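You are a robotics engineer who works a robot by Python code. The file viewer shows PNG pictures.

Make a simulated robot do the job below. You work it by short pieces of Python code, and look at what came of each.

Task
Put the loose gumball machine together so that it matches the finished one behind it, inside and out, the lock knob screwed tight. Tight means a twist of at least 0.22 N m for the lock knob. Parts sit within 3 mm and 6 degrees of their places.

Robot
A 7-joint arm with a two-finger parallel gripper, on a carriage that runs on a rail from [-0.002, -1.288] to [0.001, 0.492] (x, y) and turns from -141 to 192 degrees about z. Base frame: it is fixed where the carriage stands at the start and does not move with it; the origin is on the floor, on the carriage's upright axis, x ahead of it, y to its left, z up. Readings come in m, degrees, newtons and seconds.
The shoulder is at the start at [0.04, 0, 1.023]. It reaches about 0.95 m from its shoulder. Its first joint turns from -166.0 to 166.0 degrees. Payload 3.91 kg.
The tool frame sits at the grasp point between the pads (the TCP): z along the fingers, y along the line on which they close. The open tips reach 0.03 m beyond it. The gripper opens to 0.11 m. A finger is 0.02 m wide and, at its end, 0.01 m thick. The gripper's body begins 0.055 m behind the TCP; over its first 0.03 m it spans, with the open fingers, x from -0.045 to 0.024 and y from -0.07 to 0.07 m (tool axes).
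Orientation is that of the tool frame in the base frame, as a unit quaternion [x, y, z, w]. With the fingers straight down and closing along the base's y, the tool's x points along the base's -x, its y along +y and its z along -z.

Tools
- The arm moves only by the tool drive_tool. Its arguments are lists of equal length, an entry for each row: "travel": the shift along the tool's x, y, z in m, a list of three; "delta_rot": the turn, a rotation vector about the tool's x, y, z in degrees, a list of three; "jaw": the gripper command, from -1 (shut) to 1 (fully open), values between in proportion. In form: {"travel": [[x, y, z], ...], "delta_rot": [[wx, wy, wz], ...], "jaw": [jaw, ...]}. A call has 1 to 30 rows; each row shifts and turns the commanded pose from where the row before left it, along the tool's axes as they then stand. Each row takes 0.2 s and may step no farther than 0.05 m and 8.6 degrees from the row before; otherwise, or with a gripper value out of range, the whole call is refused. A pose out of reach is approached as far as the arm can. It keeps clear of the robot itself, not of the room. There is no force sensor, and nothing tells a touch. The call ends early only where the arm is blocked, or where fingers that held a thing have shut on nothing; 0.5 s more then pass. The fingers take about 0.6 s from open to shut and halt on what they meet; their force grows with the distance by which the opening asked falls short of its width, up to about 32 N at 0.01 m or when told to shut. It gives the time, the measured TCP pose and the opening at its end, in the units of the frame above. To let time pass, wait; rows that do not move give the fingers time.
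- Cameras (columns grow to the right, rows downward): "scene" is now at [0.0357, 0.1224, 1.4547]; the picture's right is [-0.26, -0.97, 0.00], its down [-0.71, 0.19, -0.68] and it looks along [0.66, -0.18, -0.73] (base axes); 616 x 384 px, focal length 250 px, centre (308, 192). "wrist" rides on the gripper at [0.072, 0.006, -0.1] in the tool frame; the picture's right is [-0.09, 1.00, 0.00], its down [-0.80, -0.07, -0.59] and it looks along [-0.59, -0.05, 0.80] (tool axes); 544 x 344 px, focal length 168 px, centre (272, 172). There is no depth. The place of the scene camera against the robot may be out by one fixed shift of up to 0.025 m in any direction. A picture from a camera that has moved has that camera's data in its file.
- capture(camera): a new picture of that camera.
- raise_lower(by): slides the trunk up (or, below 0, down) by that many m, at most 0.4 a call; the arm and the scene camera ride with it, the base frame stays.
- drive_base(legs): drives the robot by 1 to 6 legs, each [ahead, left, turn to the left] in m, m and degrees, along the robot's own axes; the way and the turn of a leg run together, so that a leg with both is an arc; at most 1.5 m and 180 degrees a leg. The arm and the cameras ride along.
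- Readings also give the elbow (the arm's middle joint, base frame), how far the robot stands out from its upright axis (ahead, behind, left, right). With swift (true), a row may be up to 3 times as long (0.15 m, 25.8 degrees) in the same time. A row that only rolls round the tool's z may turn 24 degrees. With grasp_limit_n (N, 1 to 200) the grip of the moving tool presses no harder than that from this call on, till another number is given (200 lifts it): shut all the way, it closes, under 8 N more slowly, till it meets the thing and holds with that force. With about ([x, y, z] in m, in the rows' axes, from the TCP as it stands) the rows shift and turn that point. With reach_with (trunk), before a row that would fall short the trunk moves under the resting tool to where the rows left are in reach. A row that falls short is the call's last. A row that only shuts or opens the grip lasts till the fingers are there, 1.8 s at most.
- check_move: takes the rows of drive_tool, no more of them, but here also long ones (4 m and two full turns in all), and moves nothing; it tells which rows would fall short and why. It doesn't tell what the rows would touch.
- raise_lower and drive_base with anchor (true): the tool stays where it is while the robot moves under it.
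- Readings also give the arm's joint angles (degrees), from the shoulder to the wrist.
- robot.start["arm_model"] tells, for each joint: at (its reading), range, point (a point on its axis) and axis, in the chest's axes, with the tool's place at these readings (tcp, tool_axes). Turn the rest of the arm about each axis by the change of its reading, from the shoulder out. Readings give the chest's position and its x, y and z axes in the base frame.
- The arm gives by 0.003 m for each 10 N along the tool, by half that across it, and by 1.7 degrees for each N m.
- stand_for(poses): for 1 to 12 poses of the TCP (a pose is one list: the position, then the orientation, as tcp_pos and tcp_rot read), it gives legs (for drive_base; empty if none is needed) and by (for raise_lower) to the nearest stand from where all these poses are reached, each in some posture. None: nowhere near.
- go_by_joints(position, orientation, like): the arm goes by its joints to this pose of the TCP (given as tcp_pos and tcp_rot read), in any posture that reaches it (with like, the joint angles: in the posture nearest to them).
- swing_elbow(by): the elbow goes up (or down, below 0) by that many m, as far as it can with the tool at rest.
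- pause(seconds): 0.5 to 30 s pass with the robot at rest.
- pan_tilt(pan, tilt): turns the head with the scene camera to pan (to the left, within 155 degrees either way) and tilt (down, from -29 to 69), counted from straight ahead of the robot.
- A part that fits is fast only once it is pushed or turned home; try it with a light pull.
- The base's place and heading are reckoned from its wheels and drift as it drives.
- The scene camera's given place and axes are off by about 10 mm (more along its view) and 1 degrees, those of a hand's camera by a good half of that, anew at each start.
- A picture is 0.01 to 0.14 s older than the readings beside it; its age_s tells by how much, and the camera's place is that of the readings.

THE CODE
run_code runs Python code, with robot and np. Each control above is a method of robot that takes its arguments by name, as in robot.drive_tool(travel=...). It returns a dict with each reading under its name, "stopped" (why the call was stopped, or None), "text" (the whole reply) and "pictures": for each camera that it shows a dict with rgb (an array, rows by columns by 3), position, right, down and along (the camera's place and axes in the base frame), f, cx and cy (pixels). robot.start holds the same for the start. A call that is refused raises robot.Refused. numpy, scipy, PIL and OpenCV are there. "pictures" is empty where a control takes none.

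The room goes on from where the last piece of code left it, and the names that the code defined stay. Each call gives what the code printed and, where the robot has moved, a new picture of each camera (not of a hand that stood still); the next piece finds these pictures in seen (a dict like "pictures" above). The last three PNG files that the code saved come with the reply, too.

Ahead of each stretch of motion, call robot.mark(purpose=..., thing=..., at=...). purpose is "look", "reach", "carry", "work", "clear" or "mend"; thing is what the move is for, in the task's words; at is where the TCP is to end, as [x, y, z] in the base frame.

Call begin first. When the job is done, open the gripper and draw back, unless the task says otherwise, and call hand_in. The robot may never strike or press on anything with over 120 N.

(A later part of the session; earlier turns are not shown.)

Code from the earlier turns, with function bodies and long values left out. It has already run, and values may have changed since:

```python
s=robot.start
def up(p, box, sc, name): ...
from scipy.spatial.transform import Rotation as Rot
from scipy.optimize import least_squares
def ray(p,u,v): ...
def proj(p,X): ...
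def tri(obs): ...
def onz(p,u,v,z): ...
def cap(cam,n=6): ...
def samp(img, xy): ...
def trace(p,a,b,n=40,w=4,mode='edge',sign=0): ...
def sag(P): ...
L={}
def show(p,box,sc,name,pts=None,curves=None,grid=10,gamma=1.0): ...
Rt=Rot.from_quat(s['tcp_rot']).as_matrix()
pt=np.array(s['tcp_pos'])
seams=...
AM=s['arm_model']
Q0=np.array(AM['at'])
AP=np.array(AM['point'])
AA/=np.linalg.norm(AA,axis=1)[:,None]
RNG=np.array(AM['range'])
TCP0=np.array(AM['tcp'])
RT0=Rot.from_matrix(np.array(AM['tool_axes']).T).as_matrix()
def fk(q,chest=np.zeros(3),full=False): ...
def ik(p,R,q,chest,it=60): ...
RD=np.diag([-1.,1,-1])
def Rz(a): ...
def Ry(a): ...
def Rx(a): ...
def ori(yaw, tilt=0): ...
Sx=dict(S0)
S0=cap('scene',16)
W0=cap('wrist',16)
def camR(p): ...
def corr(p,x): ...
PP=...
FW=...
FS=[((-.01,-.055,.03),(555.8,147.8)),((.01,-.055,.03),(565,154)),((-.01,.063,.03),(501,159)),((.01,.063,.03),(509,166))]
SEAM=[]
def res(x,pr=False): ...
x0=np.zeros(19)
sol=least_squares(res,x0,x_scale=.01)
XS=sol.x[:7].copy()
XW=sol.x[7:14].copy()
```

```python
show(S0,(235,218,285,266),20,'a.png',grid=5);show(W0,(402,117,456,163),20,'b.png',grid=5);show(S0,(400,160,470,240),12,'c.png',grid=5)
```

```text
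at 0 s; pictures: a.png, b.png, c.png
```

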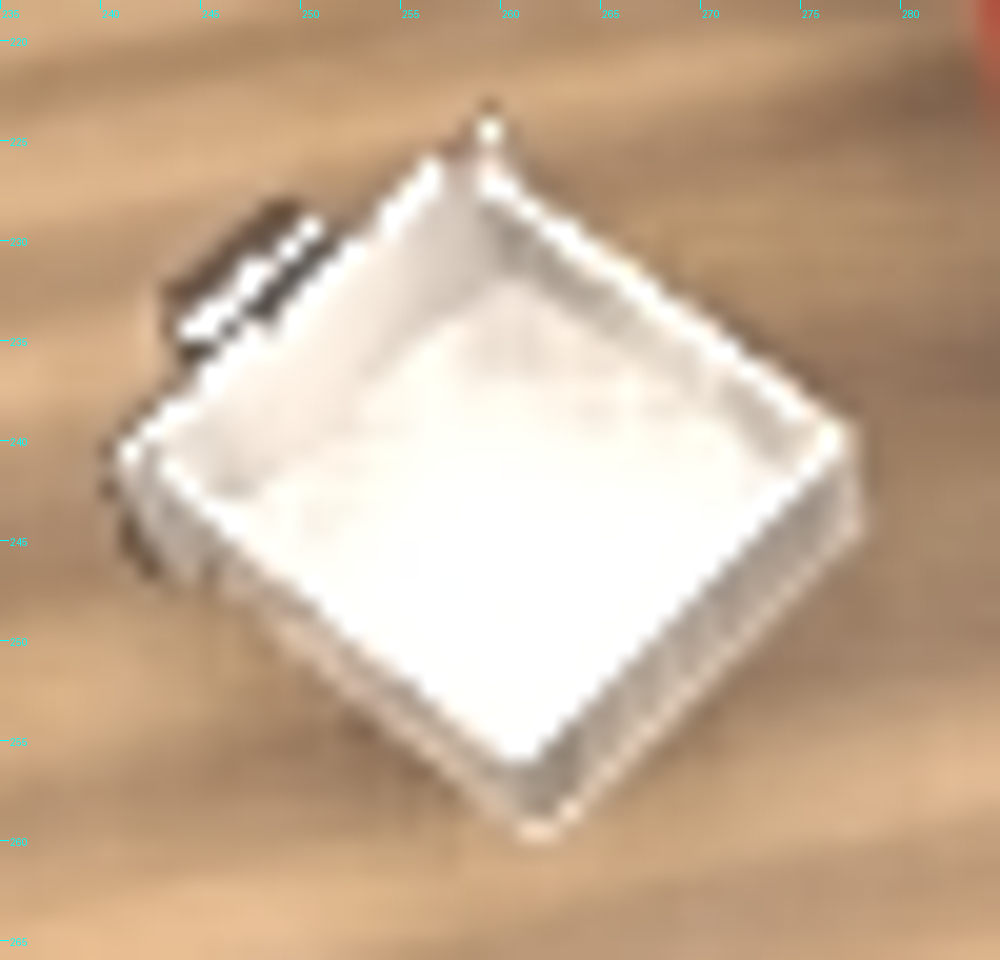

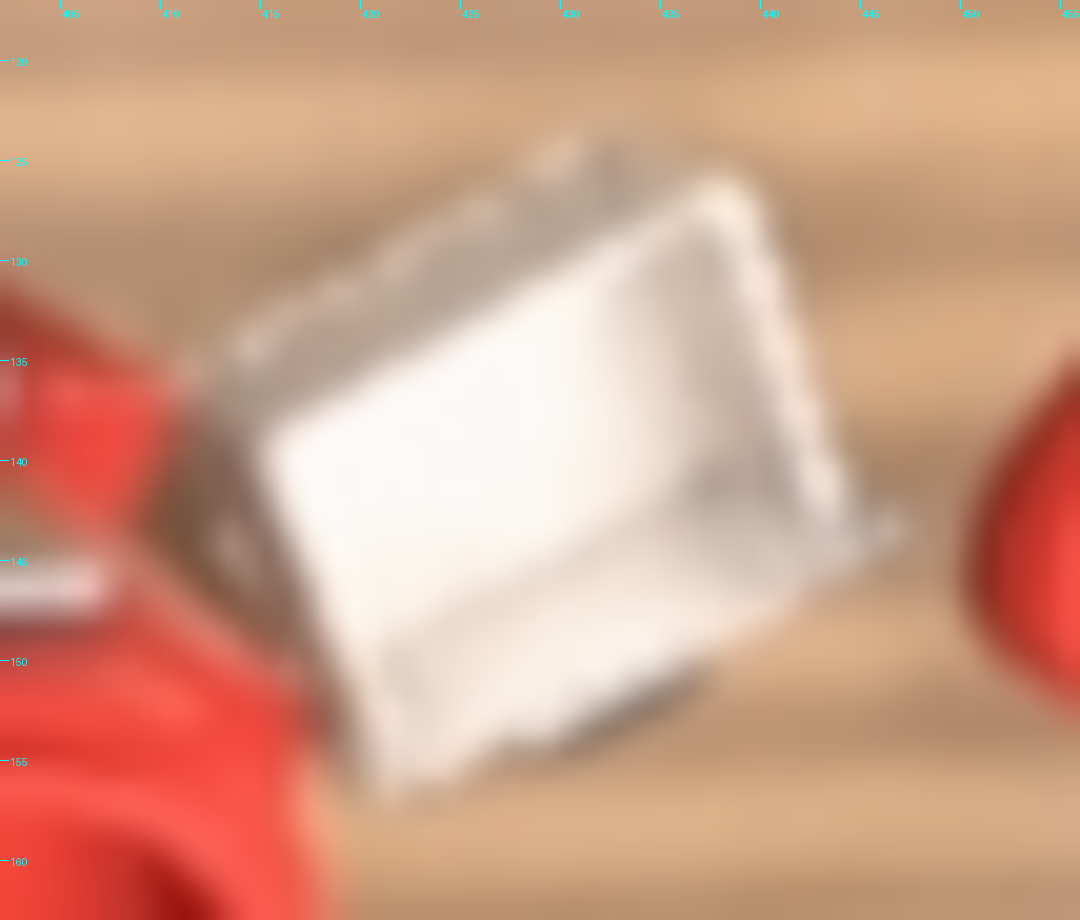

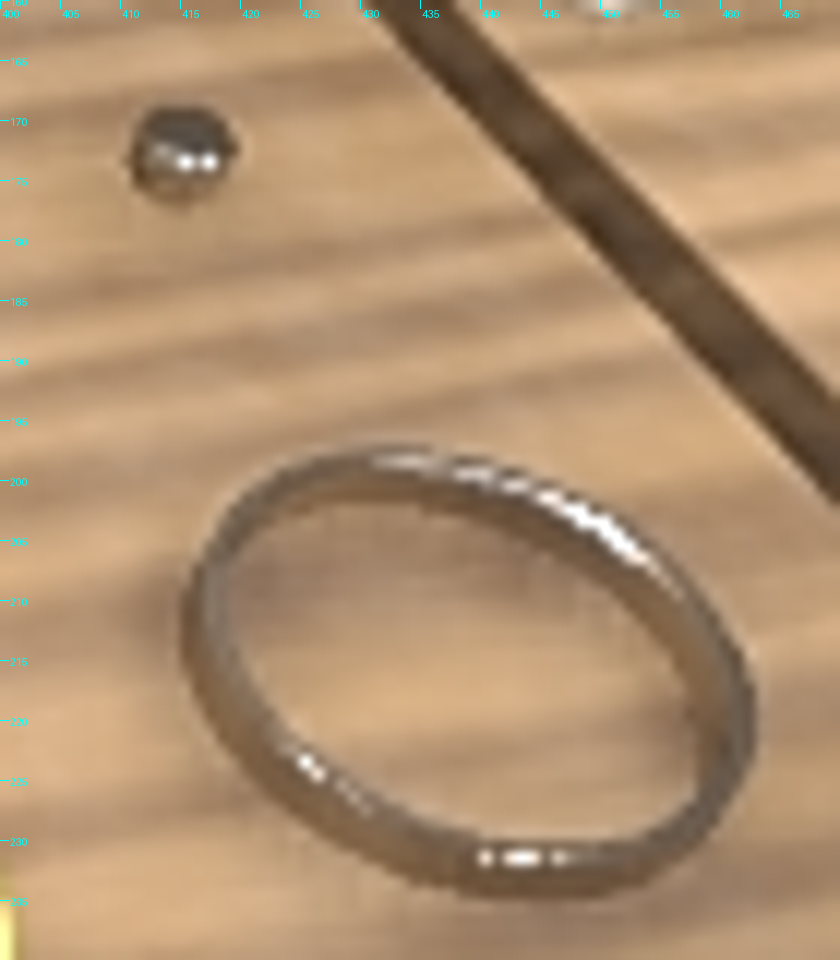

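```python
S=corr(S0,XS);W=corr(W0,XW)
for k,(a,b) in dict(rearR=((277.3,239.7),(414.8,139.2)),rearL=((260.8,256.3),(439,125.7)),plateR=((259.6,224),(420.3,157.5)),plateL=((240.5,240.8),(447,143.3)),rearLb=((262,260),(431,123.5)),handle=((247,231.5),(433,153))).items():
    print(k,*tri([(S,*a),(W,*b)]))
from scipy.spatial.transform import Slerp
from scipy.interpolate import CubicSpline, PchipInterpolator
class St: pass
st=St();st.p=np.array([0.2765,-0.3537,1.1618]);st.R=RD.copy();st.jaw=1.0;st.last=s
def jw(gap): return float(np.clip(gap/0.055-1,-1,1))
def plan(way,v=0.04,w=7.5,ease=True,minn=2):
    """way: list of (pos, R, jaw); smooth path through all of them, returns list of poses"""
    P=[st.p]+[np.array(a[0],float) for a in way];Rs=[st.R]+[a[1] for a in way];J=[st.jaw]+[a[2] for a in way]
    d=[max(np.linalg.norm(P[i+1]-P[i])/v,np.degrees(Rot.from_matrix(Rs[i].T@Rs[i+1]).magnitude())/w,1e-3) for i in range(len(way))]
    T=np.r_[0,np.cumsum(d)];sp=PchipInterpolator(T,np.array(P));sl=Slerp(T,Rot.from_matrix(np.array(Rs)))
    n=max(minn,int(np.ceil(T[-1]+(1.5 if ease else 0))))
    while True:
        wt=np.ones(n)
        if ease and n>=3:
            wt[0]=wt[-1]=.4
            if n>=6: wt[1]=wt[-2]=.85
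        ts=np.minimum(np.cumsum(wt)/wt.sum()*T[-1],T[-1])
        out=[(sp(t),sl(t).as_matrix(),float(np.interp(t,T,J))) for t in ts]
        tr,ro,_=rows(out)
        if max(np.linalg.norm(tr,axis=1))<=.0495 and max(np.linalg.norm(ro,axis=1))<=8.5: return out
        n+=1
def rows(poses):
    p,R=st.p,st.R;tr=[];ro=[];ja=[]
    for q,Q,j in poses:
        tr.append((R.T@(q-p)).tolist());ro.append(Rot.from_matrix(R.T@Q).as_rotvec(degrees=True).tolist());ja.append(j);p,R=q,Q
    return tr,ro,ja
def chk(poses):
    if len(poses)>30: poses=[poses[i] for i in np.linspace(0,len(poses)-1,30).astype(int)]
    tr,ro,ja=rows(poses);return robot.check_move(travel=tr,delta_rot=ro,jaw=ja)['text']
def sim(poses,every=4):
    q=np.array(st.last['joint angles']);ch=np.array(st.last['chest position'])
    for i,(p,R,j) in enumerate(poses):
        q,e=ik(p,R,q,ch)
        if i%every==0 or i==len(poses)-1:
            P=fk(q,ch,True)[2];print(i,np.round(p,3),np.round(q),'e%.3f'%e,'elb',np.round(P[3],2),'wr',np.round(P[5],2))
LOG=[]
def rep(r):
    st.last=r
    Rm=Rot.from_quat(r['tcp_rot']).as_matrix()
    print('t',r['t'],'stop',r['stopped'],'cmd',st.p,'err mm',np.round((np.array(r['tcp_pos'])-st.p)*1000,1),'deg',np.round(Rot.from_matrix(Rm@st.R.T).as_rotvec(degrees=True),2),'gap',r['finger_gap'])
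    print('   q',r['joint angles'],'chest',r['chest position'],'fk err',np.round((fk(r['joint angles'],np.array(r['chest position']))[0]-st.p)*1000,1))
    LOG.append((st.p.copy(),st.R.copy(),{k:v for k,v in r.items() if k!='pictures'}))
def run(poses,**kw):
    for i in range(0,len(poses),30):
        ch=poses[i:i+30];tr,ro,ja=rows(ch)
        r=robot.drive_tool(travel=tr,delta_rot=ro,jaw=ja,**kw)
        st.p,st.R,st.jaw=ch[-1][0].copy(),ch[-1][1].copy(),ch[-1][2]
        rep(r)
        if r['stopped']: print(r['text']);break
    return r
V={}
def snap(name,n=8):
    V[name]=dict(w=cap('wrist',n),s=cap('scene',n),p=st.p.copy(),R=st.R.copy(),r={k:v for k,v in st.last.items() if k!='pictures'})
    return V[name]
V['0']=dict(w=W0,s=S0,p=st.p.copy(),R=st.R.copy(),r={k:v for k,v in s.items() if k!='pictures'})
ps=plan([((0.52,-0.08,1.12),ori(-60,8),1),((0.52,0.17,1.02),ori(-120,15),1),((0.50,0.175,0.87),ori(-140,20),1),((0.495,0.17,0.79),ori(-140,20),1)])
sim(ps);print(chk(ps))
```

```text
rearR [0.4642 0.1001 0.7678] [array([0. , 0.1]), array([0. , 0.1])]
rearL [0.4226 0.155  0.7691] [array([0., 0.]), array([0., 0.])]
plateR [0.5335 0.1429 0.7721] [array([-0.1, -0.3]), array([-0. , -0.2])]
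plateL [0.4845 0.2048 0.7751] [array([0.1, 0.2]), array([0. , 0.2])]
rearLb [0.4267 0.1551 0.7393] [array([0. , 0.1]), array([0. , 0.1])]
handle [0.5217 0.1844 0.7659] [array([-0.1, -0.5]), array([-0.1, -0.5])]
0 [ 0.292 -0.342  1.162] [ 64.   4.  11.  97.  -1.  78. -50.] e0.000 elb [ 0.07 -0.05  1.4 ] wr [ 0.29 -0.34  1.37]
4 [ 0.432 -0.231  1.15 ] [49.  7. 21. 96. -4. 74. -0.] e0.000 elb [ 0.1  -0.05  1.4 ] wr [ 0.42 -0.22  1.35]
8 [ 0.515 -0.114  1.127] [ 33.  12.  25.  94. -11.  71.  48.] e0.000 elb [ 0.15 -0.05  1.39] wr [ 0.5  -0.09  1.33]
12 [0.52  0.025 1.097] [ 15.  15.  27.  95. -18.  73.  98.] e0.000 elb [ 0.17 -0.02  1.38] wr [0.52 0.06 1.3 ]
16 [0.52  0.155 1.045] [ -4.  26.  25.  89. -20.  79. 144.] e0.000 elb [0.24 0.03 1.35] wr [0.54 0.2  1.24]
20 [0.506 0.174 0.922] [-10.  37.  19.  93. -18.  71. 170.] e0.000 elb [0.29 0.06 1.31] wr [0.55 0.22 1.12]
24 [0.495 0.17  0.79 ] [-18.  48.   6.  96. -12.  56. 172.] e0.000 elb [0.33 0.1  1.25] wr [0.55 0.22 0.98]
every row is in reach
at 0 s; pictures: scene, wrist
```

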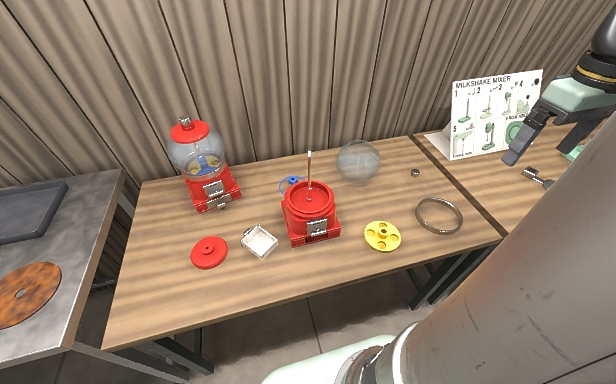

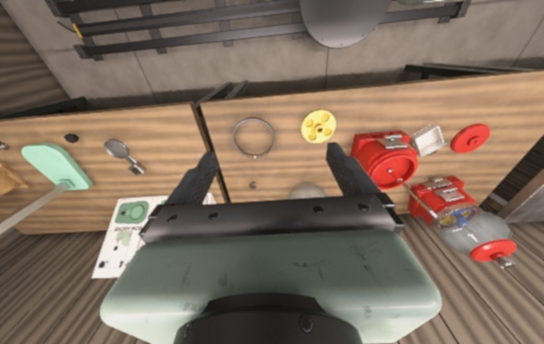

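```python
robot.mark(purpose='reach',thing='coin drawer',at=[0.50,0.168,0.78])
r=run(plan([((0.49,-0.06,1.12),ori(-35,5),1)]))
v=snap('1');show(v['w'],(0,0,544,344),3,'a.png',grid=20)
```

```text
t 2.7 stop None cmd [ 0.49 -0.06  1.12] err mm [ 0.   1.  -0.7] deg [ 0.15  0.03 -0.05] gap 0.1101
   q [34.4, 8.0, 30.9, 100.5, -7.0, 68.6, 33.6] chest [0.0001, 0.0003, 1.0231] fk err [-0.2  0.5 -0.6]
at 3 s; pictures: scene, wrist, a.png
```

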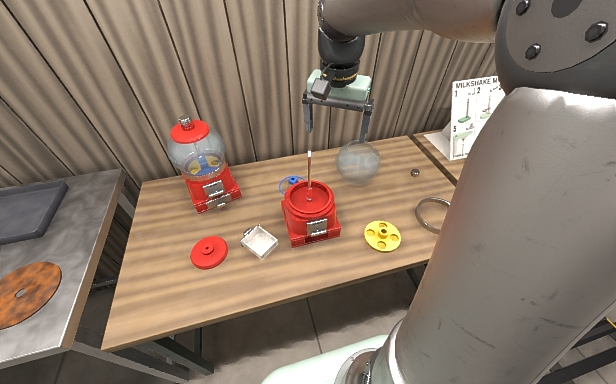

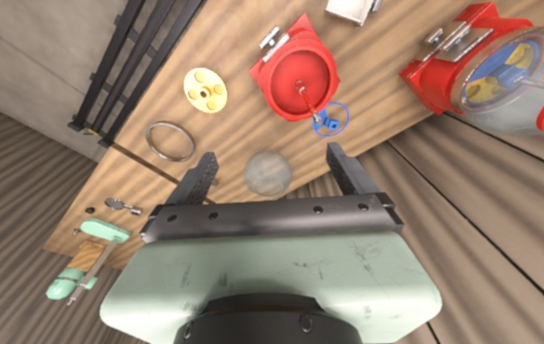

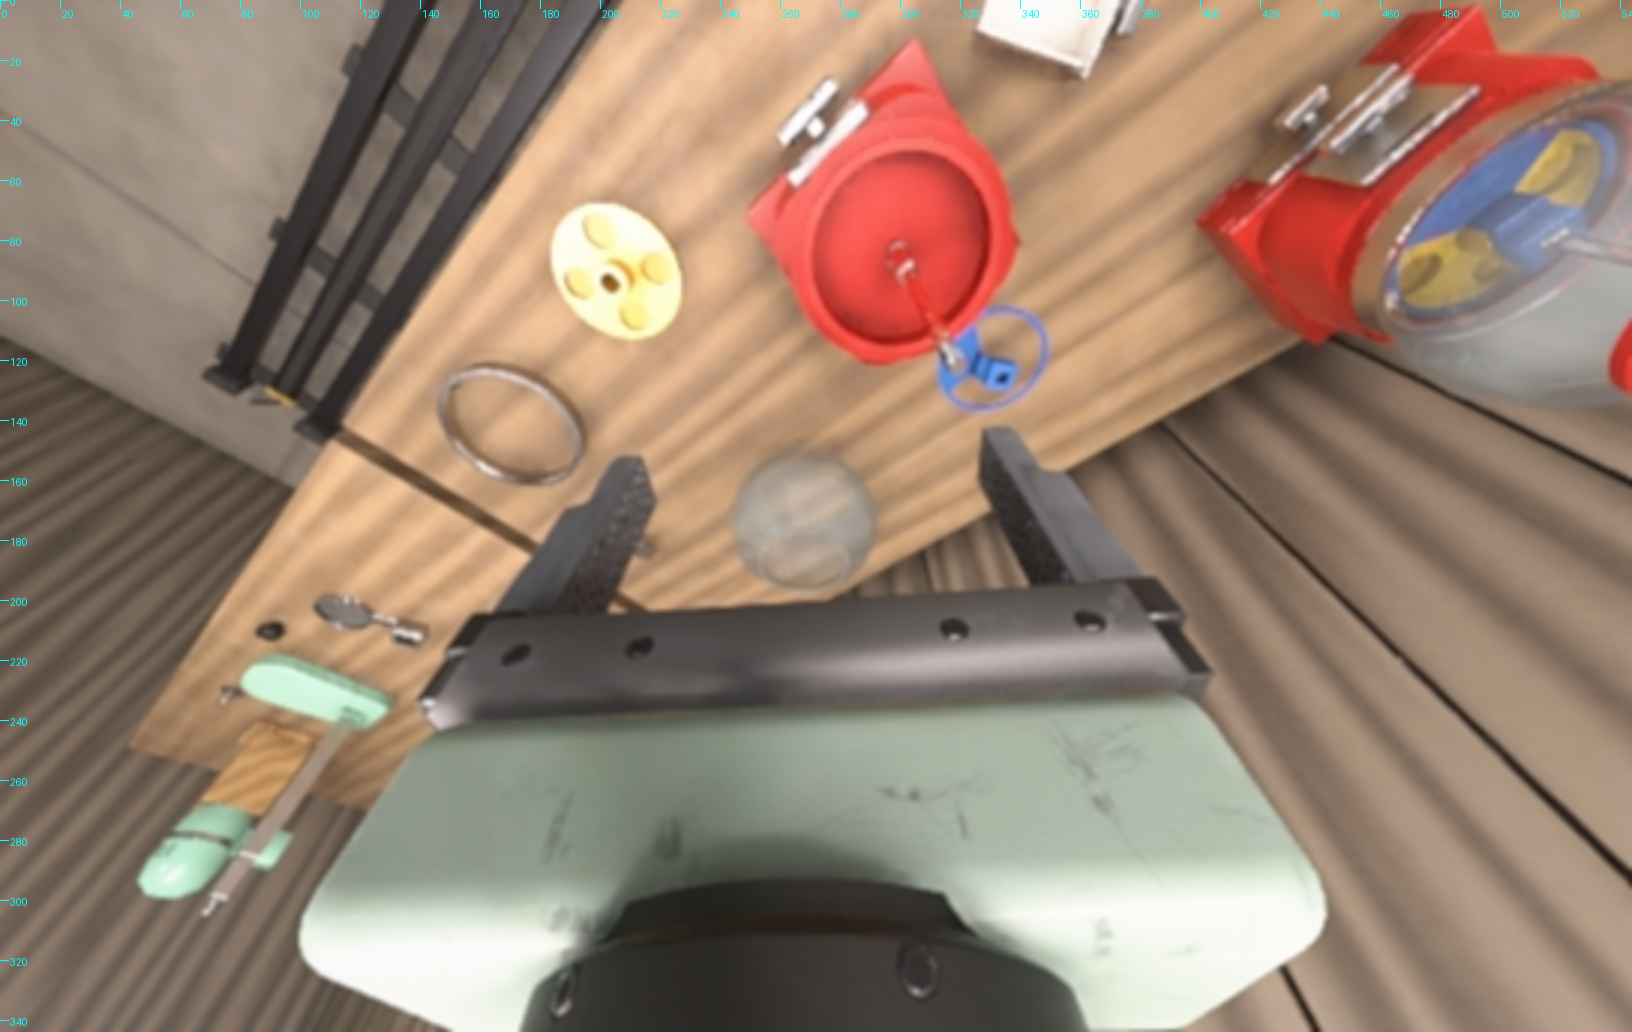

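```python
v=V['1'];show(v['w'],(420,10,544,130),10,'a.png');show(v['w'],(285,70,360,145),14,'b.png',grid=5);show(v['s'],(290,30,400,160),8,'c.png',gamma=.7)
print({k:x for k,x in v['w'].items() if k!='rgb'});print({k:x for k,x in v['s'].items() if k!='rgb'});print(v['r']['text'])
RC=RD.T@camR(W0); print(RC)
print(Rot.from_matrix(camR(v['w'])@RC.T@v['R'].T).as_rotvec(degrees=True))
for k in '01':
    Rm=camR(V[k]['w'])@RC.T;print(Rm.T@(V[k]['w']['position']-V[k]['r']['tcp_pos']))
```

```text
{'position': array([ 0.4277, -0.0084,  1.2123]), 'right': array([0.6441, 0.7649, 0.0094]), 'down': array([ 0.57 , -0.488,  0.661]), 'along': array([ 0.5101, -0.4204, -0.7503]), 'f': 167.7, 'cx': 272.0, 'cy': 172.0, 'age_s': 0.028}
{'position': array([0.0356, 0.1223, 1.4548]), 'right': array([-0.2583, -0.9661, -0.0001]), 'down': array([-0.708 ,  0.1894, -0.6804]), 'along': array([ 0.6573, -0.1757, -0.7329]), 'f': 250.5, 'cx': 308.0, 'cy': 192.0, 'age_s': 0.038}
t: 2.7
tcp_pos: [0.49, -0.059, 1.1193]
tcp_rot: [0.301, 0.953, -0.012, 0.041]
finger_gap: 0.1101
joint angles: [34.4, 8.0, 30.9, 100.5, -7.0, 68.6, 33.6]
elbow: [0.1215, -0.0303, 1.3954]
joints allow a turn about the tool's z of: [140.0, -250.0]
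trunk travel left (down, up): [-0.468, 0.122]
robot x, y, heading: [0.0008, -0.0001, 0.1]
stands out: [0.539, 0.209, 0.702, 1.498]
chest position: [0.0001, 0.0003, 1.0231]
chest axes: [[1.0, 0.0, 0.0001], [0.0, 1.0, 0.0001], [-0.0001, -0.0001, 1.0]]
head pan, tilt: [-15.0, 47.1]
[[-0.0874 -0.8013 -0.5919]
 [ 0.9962 -0.0703 -0.052 ]
 [ 0.     -0.5942  0.8043]]
[ 0.1144 -0.0217 -0.1041]
[ 0.0717  0.006  -0.0999]
[ 0.0717  0.0057 -0.0996]
at 3 s; pictures: a.png, b.png, c.png
```

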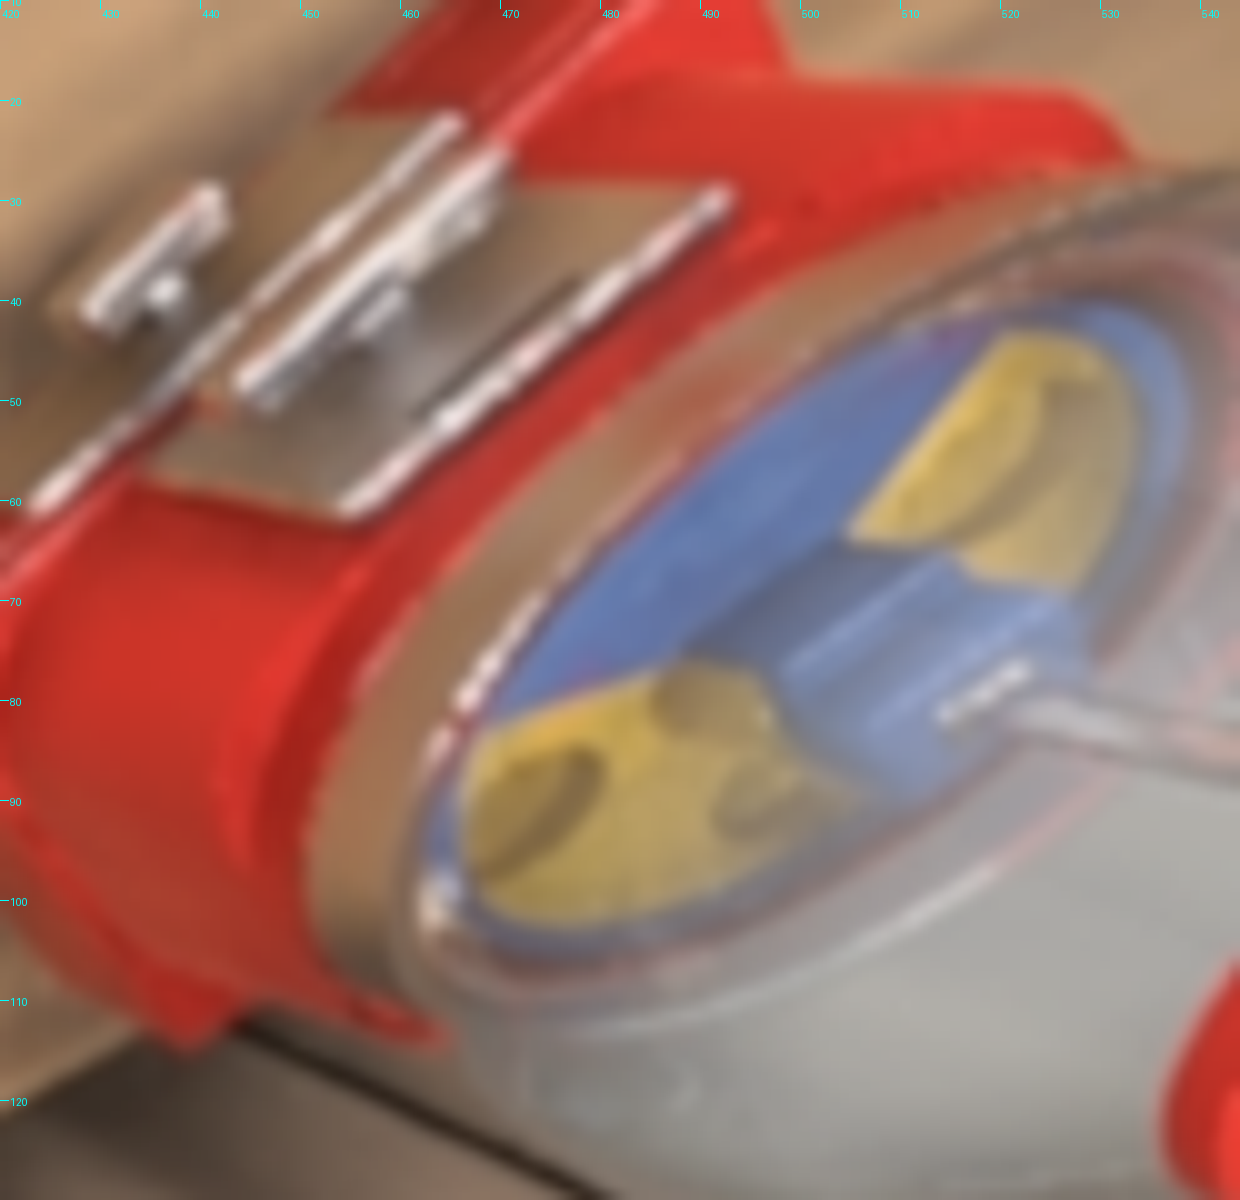

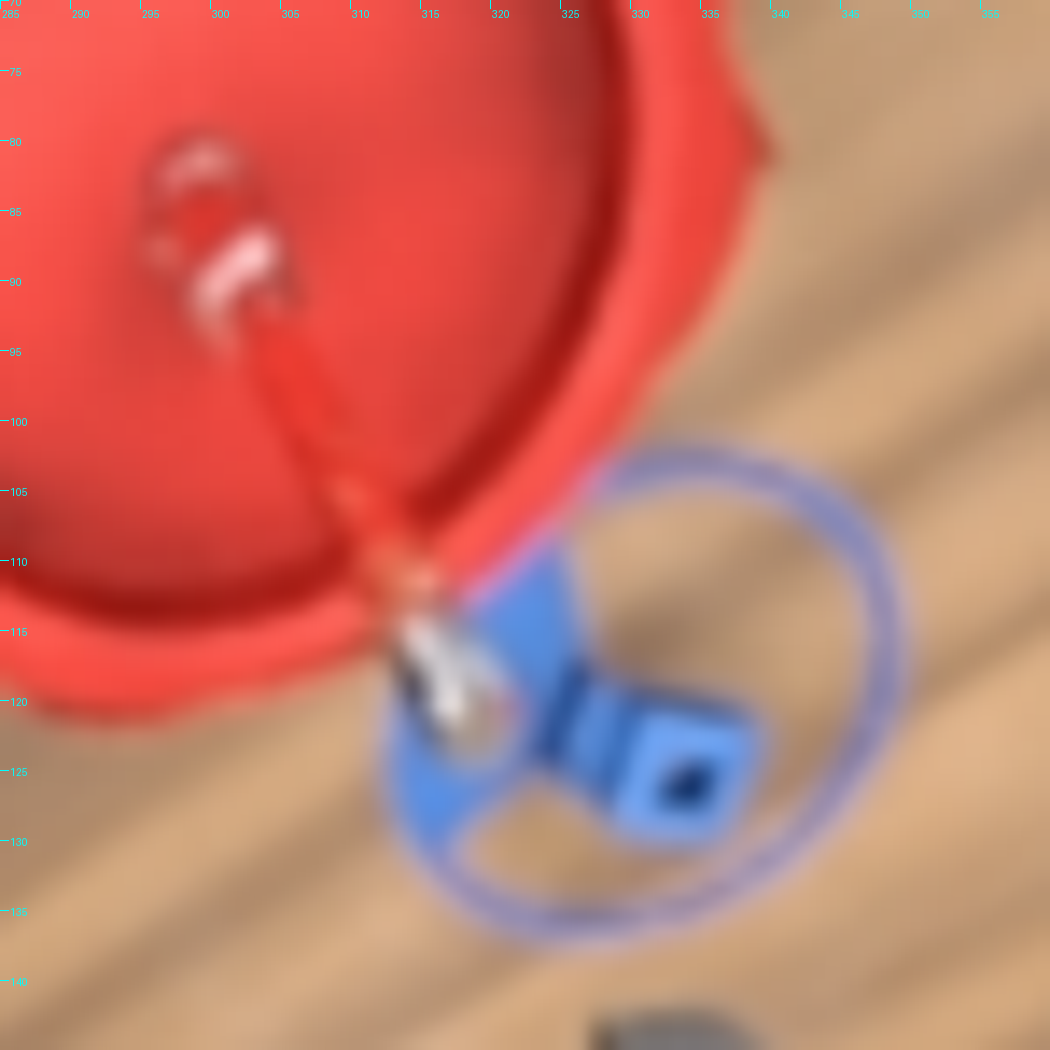

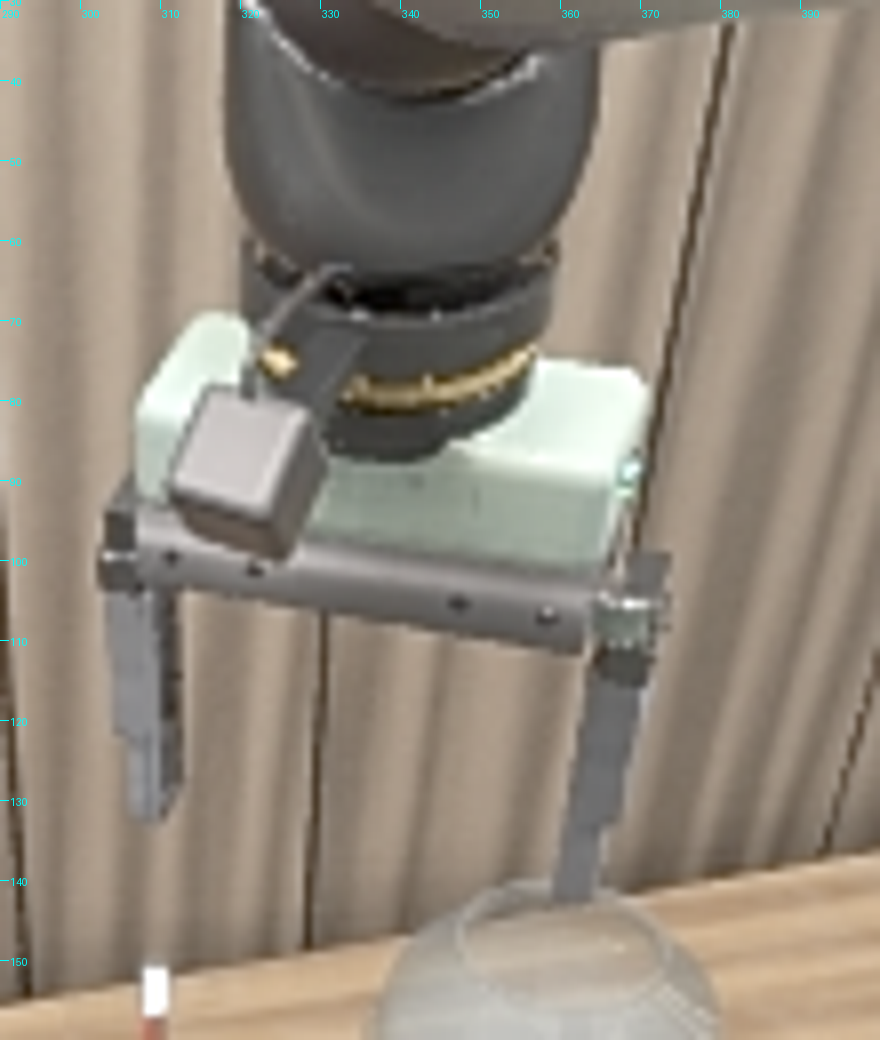

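```python
r=run(plan([((0.505,0.05,1.11),ori(-62,9),1),((0.515,0.15,1.04),ori(-100,14),1)]))
v=snap('2');show(v['w'],(0,0,544,344),3,'a.png',grid=20)
```

```text
t 5.4 stop None cmd [0.515 0.15  1.04 ] err mm [-1.1  1.  -0.4] deg [-0.03 -0.06  0.2 ] gap 0.1101
   q [0.2, 25.1, 30.1, 92.9, -24.0, 75.5, 136.6] chest [0.0, 0.0004, 1.0235] fk err [-0.5  0.2 -0.2]
at 5 s; pictures: scene, wrist, a.png
```

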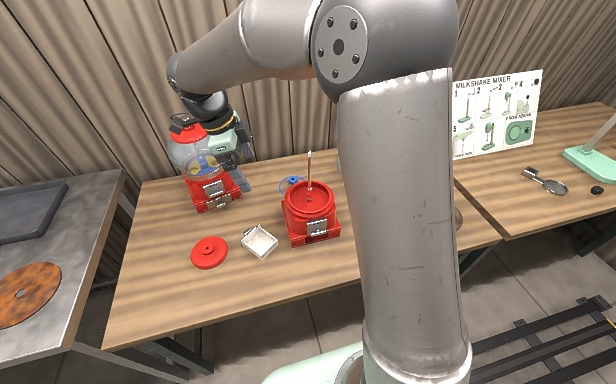

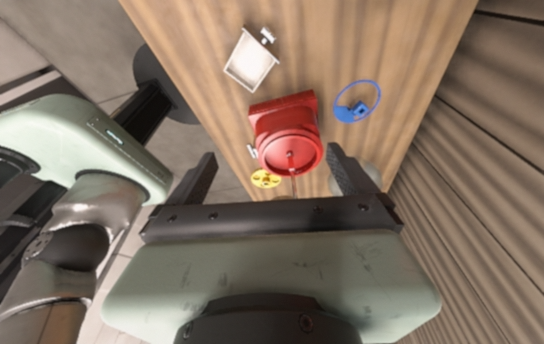

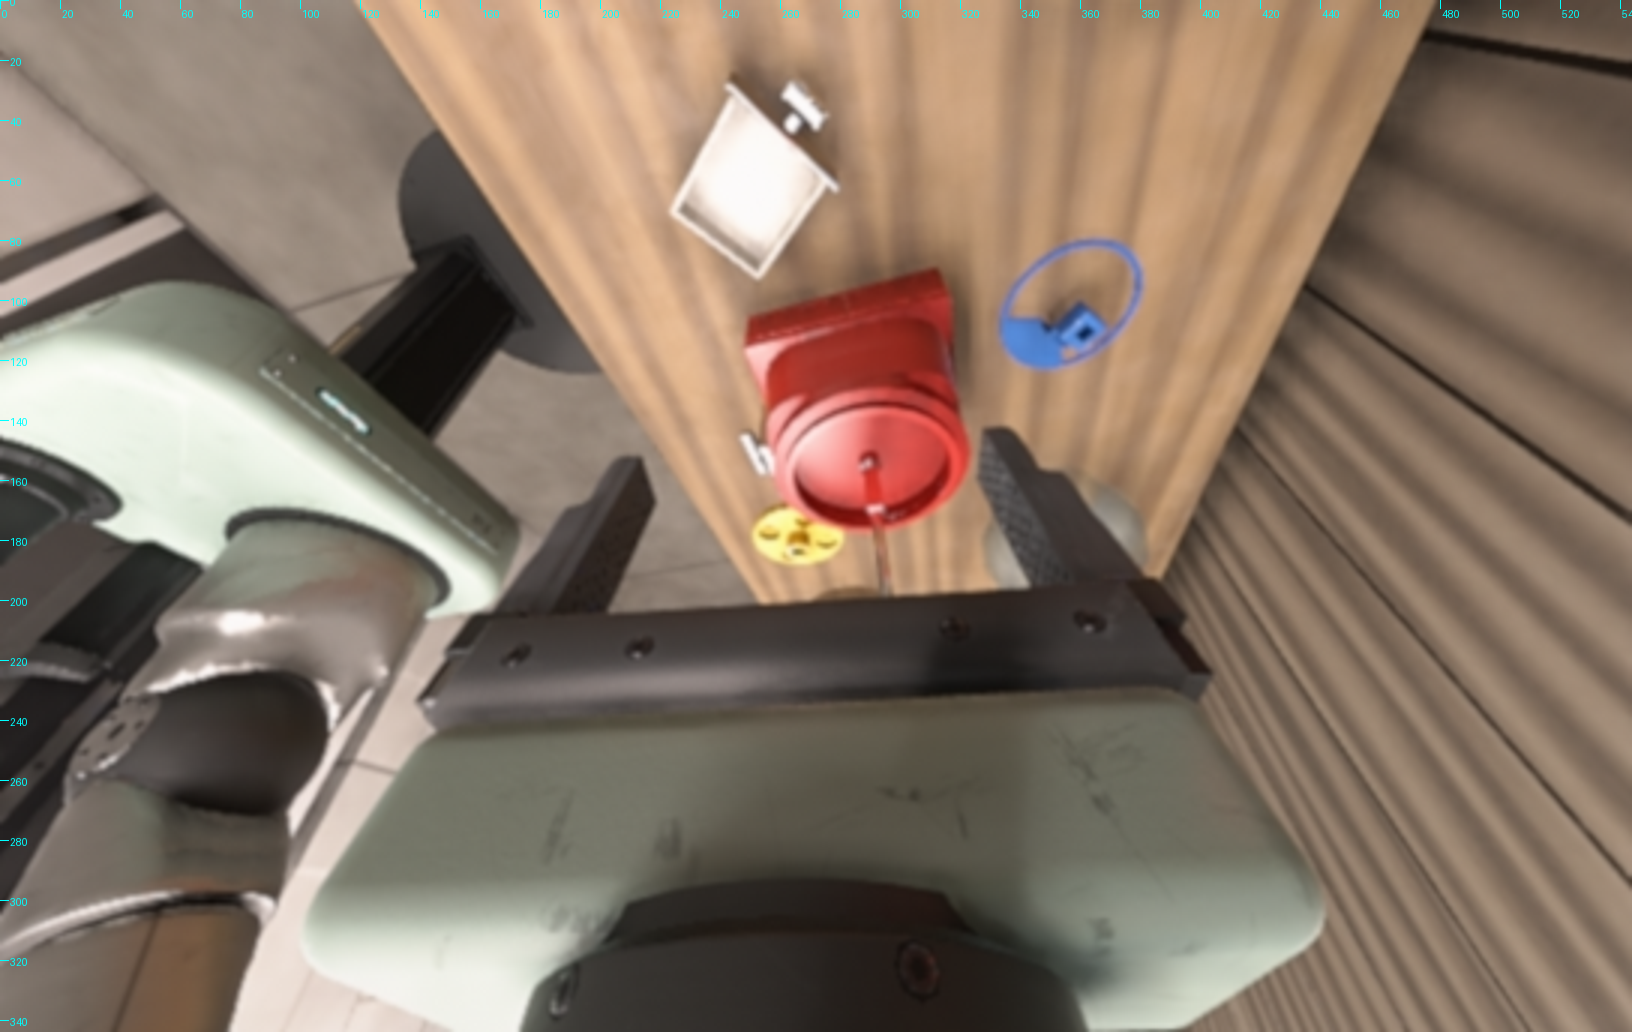

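```python
W2=corr(V['2']['w'],XW)
for k,(uv,z) in dict(rearR=((252.7,92.7),.769),rearL=((223.3,70.3),.769),plateR=((279.3,62.7),.774),plateL=((242.7,28.7),.774)).items(): print(k,onz(W2,*uv,z))
print(st.last['text'])
ps=plan([((0.522,0.184,0.87),ori(-143,20),jw(.1)),((0.498,0.166,0.78),ori(-143,20),jw(.1))])
sim(ps,2);print(chk(ps))
```

```text
rearR [0.4682 0.1055 0.769 ]
rearL [0.4283 0.1606 0.769 ]
plateR [0.5352 0.1467 0.774 ]
plateL [0.4884 0.2092 0.774 ]
t: 5.4
tcp_pos: [0.5139, 0.151, 1.0396]
tcp_rot: [0.759, 0.639, -0.093, 0.079]
finger_gap: 0.1101
joint angles: [0.2, 25.1, 30.1, 92.9, -24.0, 75.5, 136.6]
elbow: [0.2312, 0.0193, 1.3539]
joints allow a turn about the tool's z of: [40.0, -340.0]
trunk travel left (down, up): [-0.468, 0.122]
robot x, y, heading: [0.0008, -0.0001, 0.1]
stands out: [0.588, 0.209, 0.702, 1.498]
chest position: [0.0, 0.0004, 1.0235]
chest axes: [[1.0, 0.0, 0.0002], [0.0, 1.0, 0.0], [-0.0002, 0.0, 1.0]]
head pan, tilt: [-15.0, 47.1]
0 [0.516 0.156 1.031] [ -1.  27.  29.  92. -24.  76. 140.] e0.000 elb [0.24 0.02 1.35] wr [0.53 0.21 1.23]
2 [0.52  0.174 0.984] [ -5.  33.  26.  90. -23.  76. 155.] e0.000 elb [0.27 0.04 1.32] wr [0.55 0.22 1.18]
4 [0.522 0.182 0.926] [ -8.  39.  23.  89. -21.  73. 168.] e0.000 elb [0.3  0.05 1.3 ] wr [0.56 0.23 1.12]
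6 [0.522 0.184 0.863] [-18.  44.   6.  88. -10.  68. 172.] e0.000 elb [0.32 0.1  1.27] wr [0.58 0.23 1.06]
8 [0.503 0.17  0.795] [-19.  48.   4.  94.  -9.  58. 172.] e0.000 elb [0.33 0.1  1.25] wr [0.56 0.21 0.99]
9 [0.498 0.166 0.78 ] [-19.  49.   4.  95. -10.  56. 172.] e0.000 elb [0.33 0.11 1.24] wr [0.55 0.21 0.97]
every row is in reach
at 5 s; pictures: scene, wrist
```

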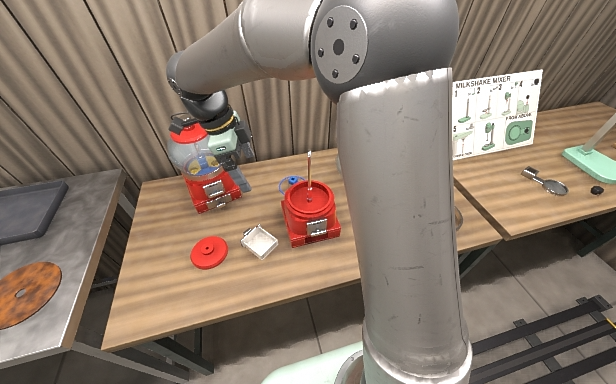

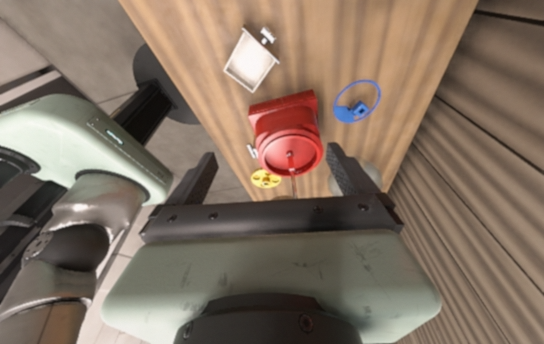

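```python
r=run(plan([((0.508,0.174,0.85),ori(-143,20),1)]))
v=snap('3');show(v['w'],(0,0,544,344),3,'a.png',grid=20)
```

```text
t 7.5 stop None cmd [0.508 0.174 0.85 ] err mm [ 0.2 -0.5  0. ] deg [-0.14  0.13  0.1 ] gap 0.1101
   q [-18.9, 43.4, 5.0, 92.3, -9.1, 64.3, 171.5] chest [0.0, 0.0003, 1.0233] fk err [ 0.1 -0.   0.7]
at 7 s; pictures: scene, wrist, a.png
```

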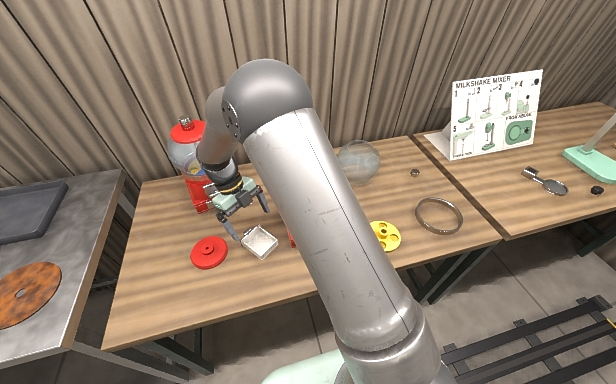

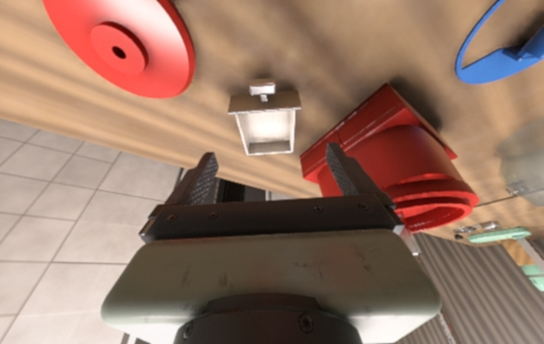

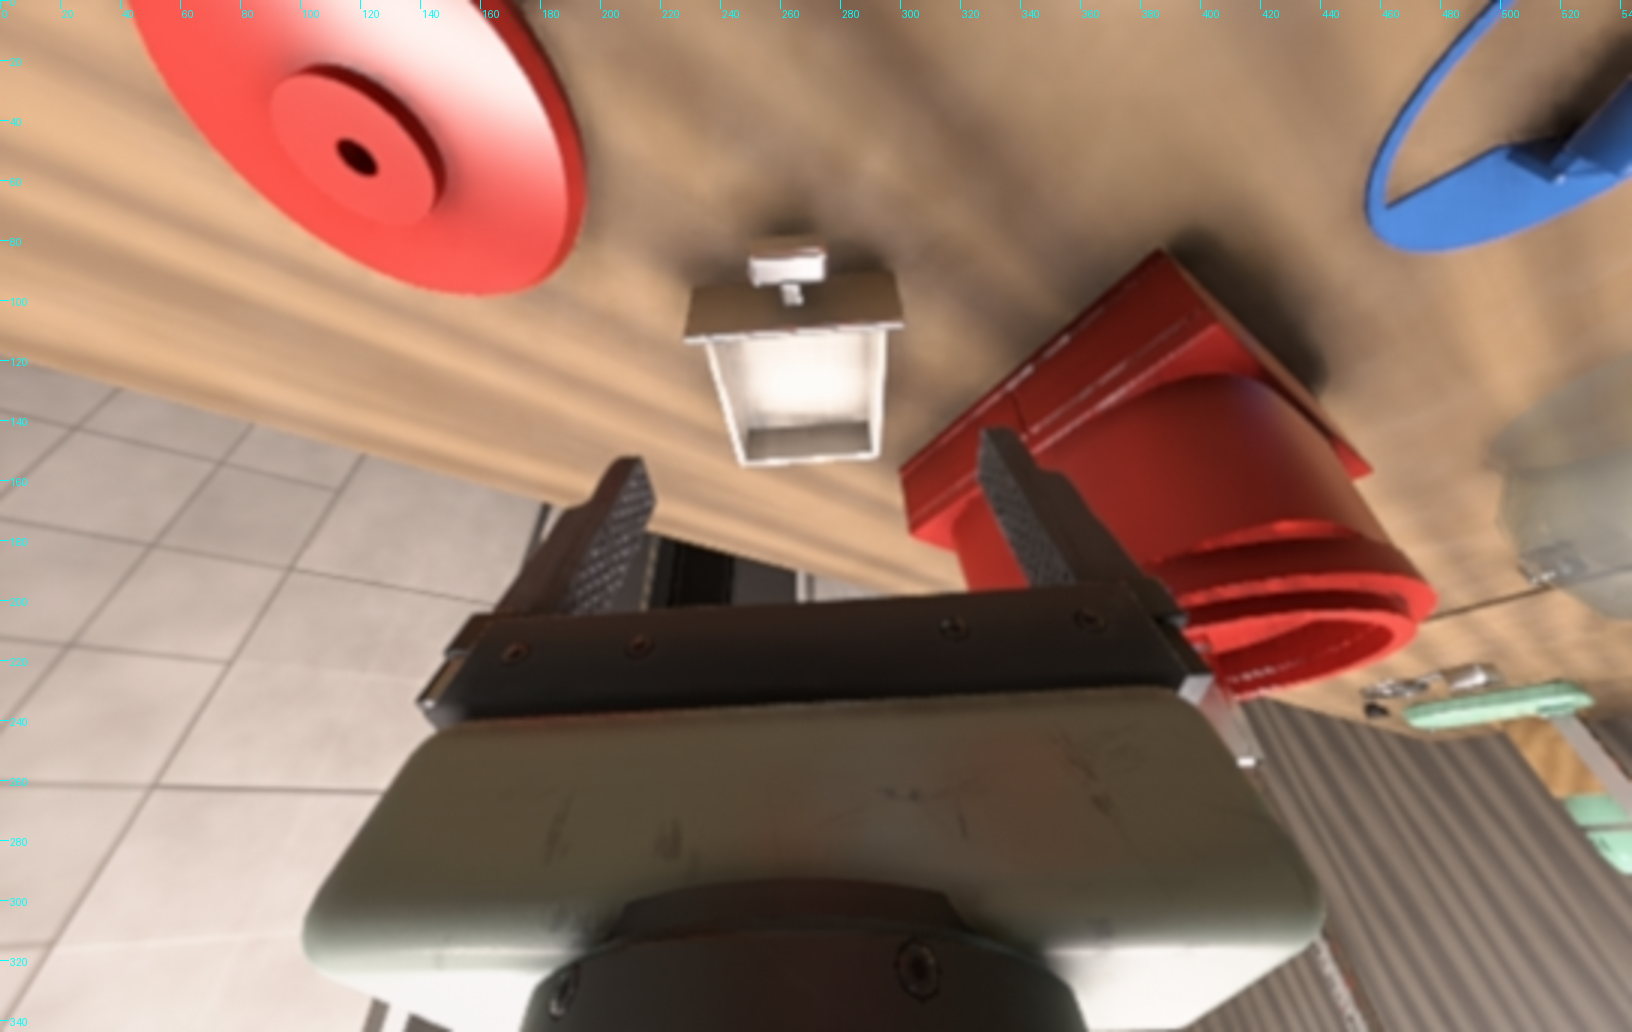

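```python
PAR={};PRI={}
def par(n,v,sd=None,mu=None):
    PAR[n]=np.atleast_1d(np.array(v,float)).copy()
    PRI[n]=(PAR[n].copy() if mu is None else np.atleast_1d(np.array(mu,float)),np.ones(len(PAR[n]))*(0.05 if sd is None else np.array(sd)))
par('XW',XW,[.008,.008,.015,.012,.012,.012,.01],np.zeros(7));par('XS',XS,[.03,.03,.03,.02,.02,.02,.01],np.zeros(7))
CAMC={}
def rv(w):
    t=np.linalg.norm(w);K=np.array([[0,-w[2],w[1]],[w[2],0,-w[0]],[-w[1],w[0],0]])
    return np.eye(3)+K+.5*K@K if t<1e-6 else np.eye(3)+np.sin(t)/t*K+(1-np.cos(t))/t**2*K@K
CT=np.array([0.0717,0.0058,-0.0997])
def addview(k):
    v=V[k];R=camR(v['w']);Rm=R@RC.T
    pf=fk(v['r']['joint angles'],np.array(v['r']['chest position']))[0]
    pm=v['w']['position']-Rm@CT
    v['pt']=(pm+pf+v['p'])/3 if np.linalg.norm(pm-v['p'])<.002 else (pm+pf)/2
    v['Rt']=Rm
    par('d'+k,np.zeros(6),[.0004]*3+[.0012]*3)
    CAMC['s'+k]=camR(v['s'])
def toolpose(k,P=None):
    P=P or PAR;d=P['d'+k];return V[k]['pt']+d[:3],rv(d[3:])@V[k]['Rt']
def cam(name,P=None):
    P=P or PAR;k=name[1:];p=V[k][name[0]];q=dict(p)
    if name[0]=='w':
        x=P['XW'];t,Rm=toolpose(k,P);R=Rm@RC;pos=t+Rm@CT
    else:
        x=P['XS'];R=CAMC[name];pos=p['position']
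    q['position']=pos+R@x[:3];q['right'],q['down'],q['along']=(R@rv(x[3:6])).T;q['f']=p['f']*(1+x[6]);return q
for k in '0123':addview(k)
def rz(a):c,s_=np.cos(a),np.sin(a);return np.array([[c,-s_,0],[s_,c,0],[0,0,1.]])
def loc(P,o,X):  # object frame (x,y,yaw) on the table
    o=P[o];return np.atleast_2d(X)@rz(o[2]).T+np.array([o[0],o[1],P['zt'][0]])
par('zt',.744);par('base',[.515,-.0135,0]);par('ref',[.74,.28,.23]);par('pl',[.075,.045])
par('dr',[.51,.175,np.radians(-143)]);par('drs',[.034,.08,.025,.039,.03]) # half width,length,height,plate half,plate h
par('wheel',[.4017,-.2133,0]);par('whs',[.049,.008,.033]);par('lid',[.489,.30,0]);par('lids',[.052,.008,.027,.019])
par('blue',[.69,0,0.9],[.05,.05,.5]);par('bls',[.05,.003,.04]);par('rod',[.293]);par('tab',[.30,-.57,0]);par('tabs',[.55])
PT={'bFLb':lambda P:loc(P,'base',[-P['pl'][0],P['pl'][0],0]),'bFRb':lambda P:loc(P,'base',[-P['pl'][0],-P['pl'][0],0]),'bBLb':lambda P:loc(P,'base',[P['pl'][0],P['pl'][0],0]),
'bFLt':lambda P:loc(P,'base',[-P['pl'][0],P['pl'][0],P['pl'][1]]),'bFRt':lambda P:loc(P,'base',[-P['pl'][0],-P['pl'][0],P['pl'][1]]),'bBLt':lambda P:loc(P,'base',[P['pl'][0],P['pl'][0],P['pl'][1]]),'bBRt':lambda P:loc(P,'base',[P['pl'][0],-P['pl'][0],P['pl'][1]]),
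'rFLb':lambda P:loc(P,'ref',[-P['pl'][0],P['pl'][0],0]),'rFRb':lambda P:loc(P,'ref',[-P['pl'][0],-P['pl'][0],0]),
'rod':lambda P:loc(P,'base',[0,0,P['rod'][0]]),'wheel':lambda P:loc(P,'wheel',[0,0,P['whs'][2]]),'lid':lambda P:loc(P,'lid',[0,0,P['lids'][2]]),'blue':lambda P:loc(P,'blue',[0,0,P['bls'][2]]),'tab':lambda P:loc(P,'tab',[0,0,0]),
'rearR':lambda P:loc(P,'dr',[P['drs'][1],P['drs'][0],P['drs'][2]]),'rearL':lambda P:loc(P,'dr',[P['drs'][1],-P['drs'][0],P['drs'][2]]),
'plateR':lambda P:loc(P,'dr',[0,P['drs'][3],P['drs'][4]]),'plateL':lambda P:loc(P,'dr',[0,-P['drs'][3],P['drs'][4]])}
OBS=[]
for k,(a,b) in PP.items():
    if k in PT: OBS+=[('s0',k,a,.7),('w0',k,b,.7)]
OBS+=[('w1',k,uv,.7) for k,uv in dict(bFLt=(305,12.7),bFRt=(249,72.3),wheel=(203.3,93.7),blue=(334.2,126.1),rod=(319,121),rFRb=(399.3,74),rearR=(325.3,11),plateR=(362.3,26.3),tab=(114.3,142)).items()]
OBS+=[('w2',k,uv,.7) for k,uv in dict(bFLb=(250,106.3),bFLt=(248.3,115.7),bBLb=(312.7,89),blue=(361.7,110.7),wheel=(265.7,183.7),rearR=(252.7,92.7),rearL=(223.3,70.3),plateR=(279.3,62.7),plateL=(242.7,28.7)).items()]
OBS+=[('w3',k,uv,.7) for k,uv in dict(lid=(119,52.4),bFLb=(300,156.7),bFLt=(303.3,177.3),bBLb=(387.3,83),bBLt=(407,107.3),bBRt=(457.7,156.7),plateL=(228.3,114.3),plateR=(301,108.7),rearL=(247,155.3),rearR=(293.3,152.3)).items()]
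OBS+=[('s0','blue',(292.9,178.8),.7)]
EDG={};CUR={};EXTRA={}
def fingers(P,C):
    t,R=toolpose('0',P);r=[]
    for nm,F in(('w0',FW),('s0',FS)):
        for x,uv in F:
            x=np.array(x);x[2]+=P['fing'][0];x[0]*=1+P['fing'][1];x[1]+=np.sign(x[1])*P['fing'][2]
            r+=list((proj(C(nm),R@x+t)[0]-uv)/.7)
    return r
par('fing',[0,0,0],[.002,.1,.0005]);EXTRA['fing']=fingers
def resid(P,only=None,verbose=False):
    cc={}
    def C(n):
        if n not in cc:cc[n]=cam(n,P)
        return cc[n]
    r=[]
    for c,k,uv,sd in OBS:
        if only and not only(c,k):continue
        e=proj(C(c),PT[k](P))[0]-uv;r.append(e/sd)
        if verbose and np.abs(e).max()>1.2:print(c,k,np.round(e,1))
    for (c,k),(t,uv,n,sd) in EDG.items():
        if only and not only(c,k):continue
        e=((proj(C(c),CUR[k](P,t,C(c)))-uv)*n).sum(1);r.append(e/sd)
        if verbose:print(c,k,len(e),'m%.2f s%.2f'%(np.median(e),e.std()),end=' | ')
    for k,f in EXTRA.items():
        if only and not only('x',k):continue
        r.append(np.array(f(P,C)))
    return np.concatenate(r)
def solve(names=None,only=None,verbose=True,pr=True):
    names=names or list(PAR);sz=np.cumsum([0]+[len(PAR[n]) for n in names])
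    def un(x):
        P=dict(PAR);P.update({n:x[sz[i]:sz[i+1]] for i,n in enumerate(names)});return P
    mu=np.concatenate([PRI[n][0] for n in names]);sd=np.concatenate([PRI[n][1] for n in names])
    x=np.concatenate([PAR[n] for n in names])
    for it in range(6):
        r0=resid(un(x),only)
        if it in(0,2,4):J=np.stack([(resid(un(x+1e-6*e),only)-r0)/1e-6 for e in np.eye(len(x))],1)
        dx=np.zeros(len(x))
        for j in range(5):
            w=1/(1+((r0+J@dx)/1.5)**2) if (it or j) else np.ones(len(r0))/(1+(r0/8)**2)
            H=J.T@(J*w[:,None])+np.diag(1/sd**2);dx=-np.linalg.solve(H,J.T@(w*r0)+(x-mu)/sd**2)
        x=x+dx
    er=np.sqrt(np.diag(np.linalg.inv(H)));PAR.update({n:x[sz[i]:sz[i+1]].copy() for i,n in enumerate(names)})
    if verbose:resid(PAR,only,True);print()
    if pr:
        for i,n in enumerate(names):
            if pr is True and n[0]=='d' and n[1:] in V:continue
            if pr is not True and n not in pr:continue
            print(n,PAR[n],'+-',er[sz[i]:sz[i+1]])
solve()
```

```text
w0 tab [0.4 1.2]

XW [ 0.002  -0.     -0.0199  0.0154 -0.0009 -0.0004 -0.0056] +- [0.0006 0.0013 0.002  0.0025 0.0021 0.0025 0.0051]
XS [-0.0026  0.0173  0.0385 -0.0008  0.0001  0.0103 -0.0021] +- [0.0035 0.0036 0.0042 0.0049 0.0043 0.0032 0.0074]
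zt [0.7408] +- [0.002]
base [ 0.5198 -0.0088 -0.004 ] +- [0.0006 0.0006 0.0044]
ref [0.7507 0.2922 0.266 ] +- [0.0022 0.002  0.019 ]
pl [0.0767 0.046 ] +- [0.0003 0.001 ]
dr [ 0.5118  0.1812 -2.5106] +- [0.001  0.0008 0.0072]
drs [0.0353 0.081  0.0238 0.0394 0.0339] +- [0.0006 0.0012 0.0016 0.0005 0.0017]
wheel [ 0.4031 -0.211   0.    ] +- [0.0014 0.0015 0.05  ]
whs [0.049  0.008  0.0319] +- [0.05   0.05   0.0025]
lid [0.4938 0.3097 0.    ] +- [0.0016 0.0012 0.05  ]
lids [0.052  0.008  0.0261 0.019 ] +- [0.05   0.05   0.0018 0.05  ]
blue [0.6985 0.0048 0.9   ] +- [0.002  0.0017 0.5   ]
bls [0.05   0.003  0.0361] +- [0.05   0.05   0.0033]
rod [0.2959] +- [0.0015]
tab [ 0.3011 -0.5745  0.    ] +- [0.0022 0.0026 0.05  ]
tabs [0.55] +- [0.05]
fing [-0.0007 -0.063   0.0004] +- [0.0019 0.0333 0.0004]
at 7 s; pictures: none, as the robot has not moved
```

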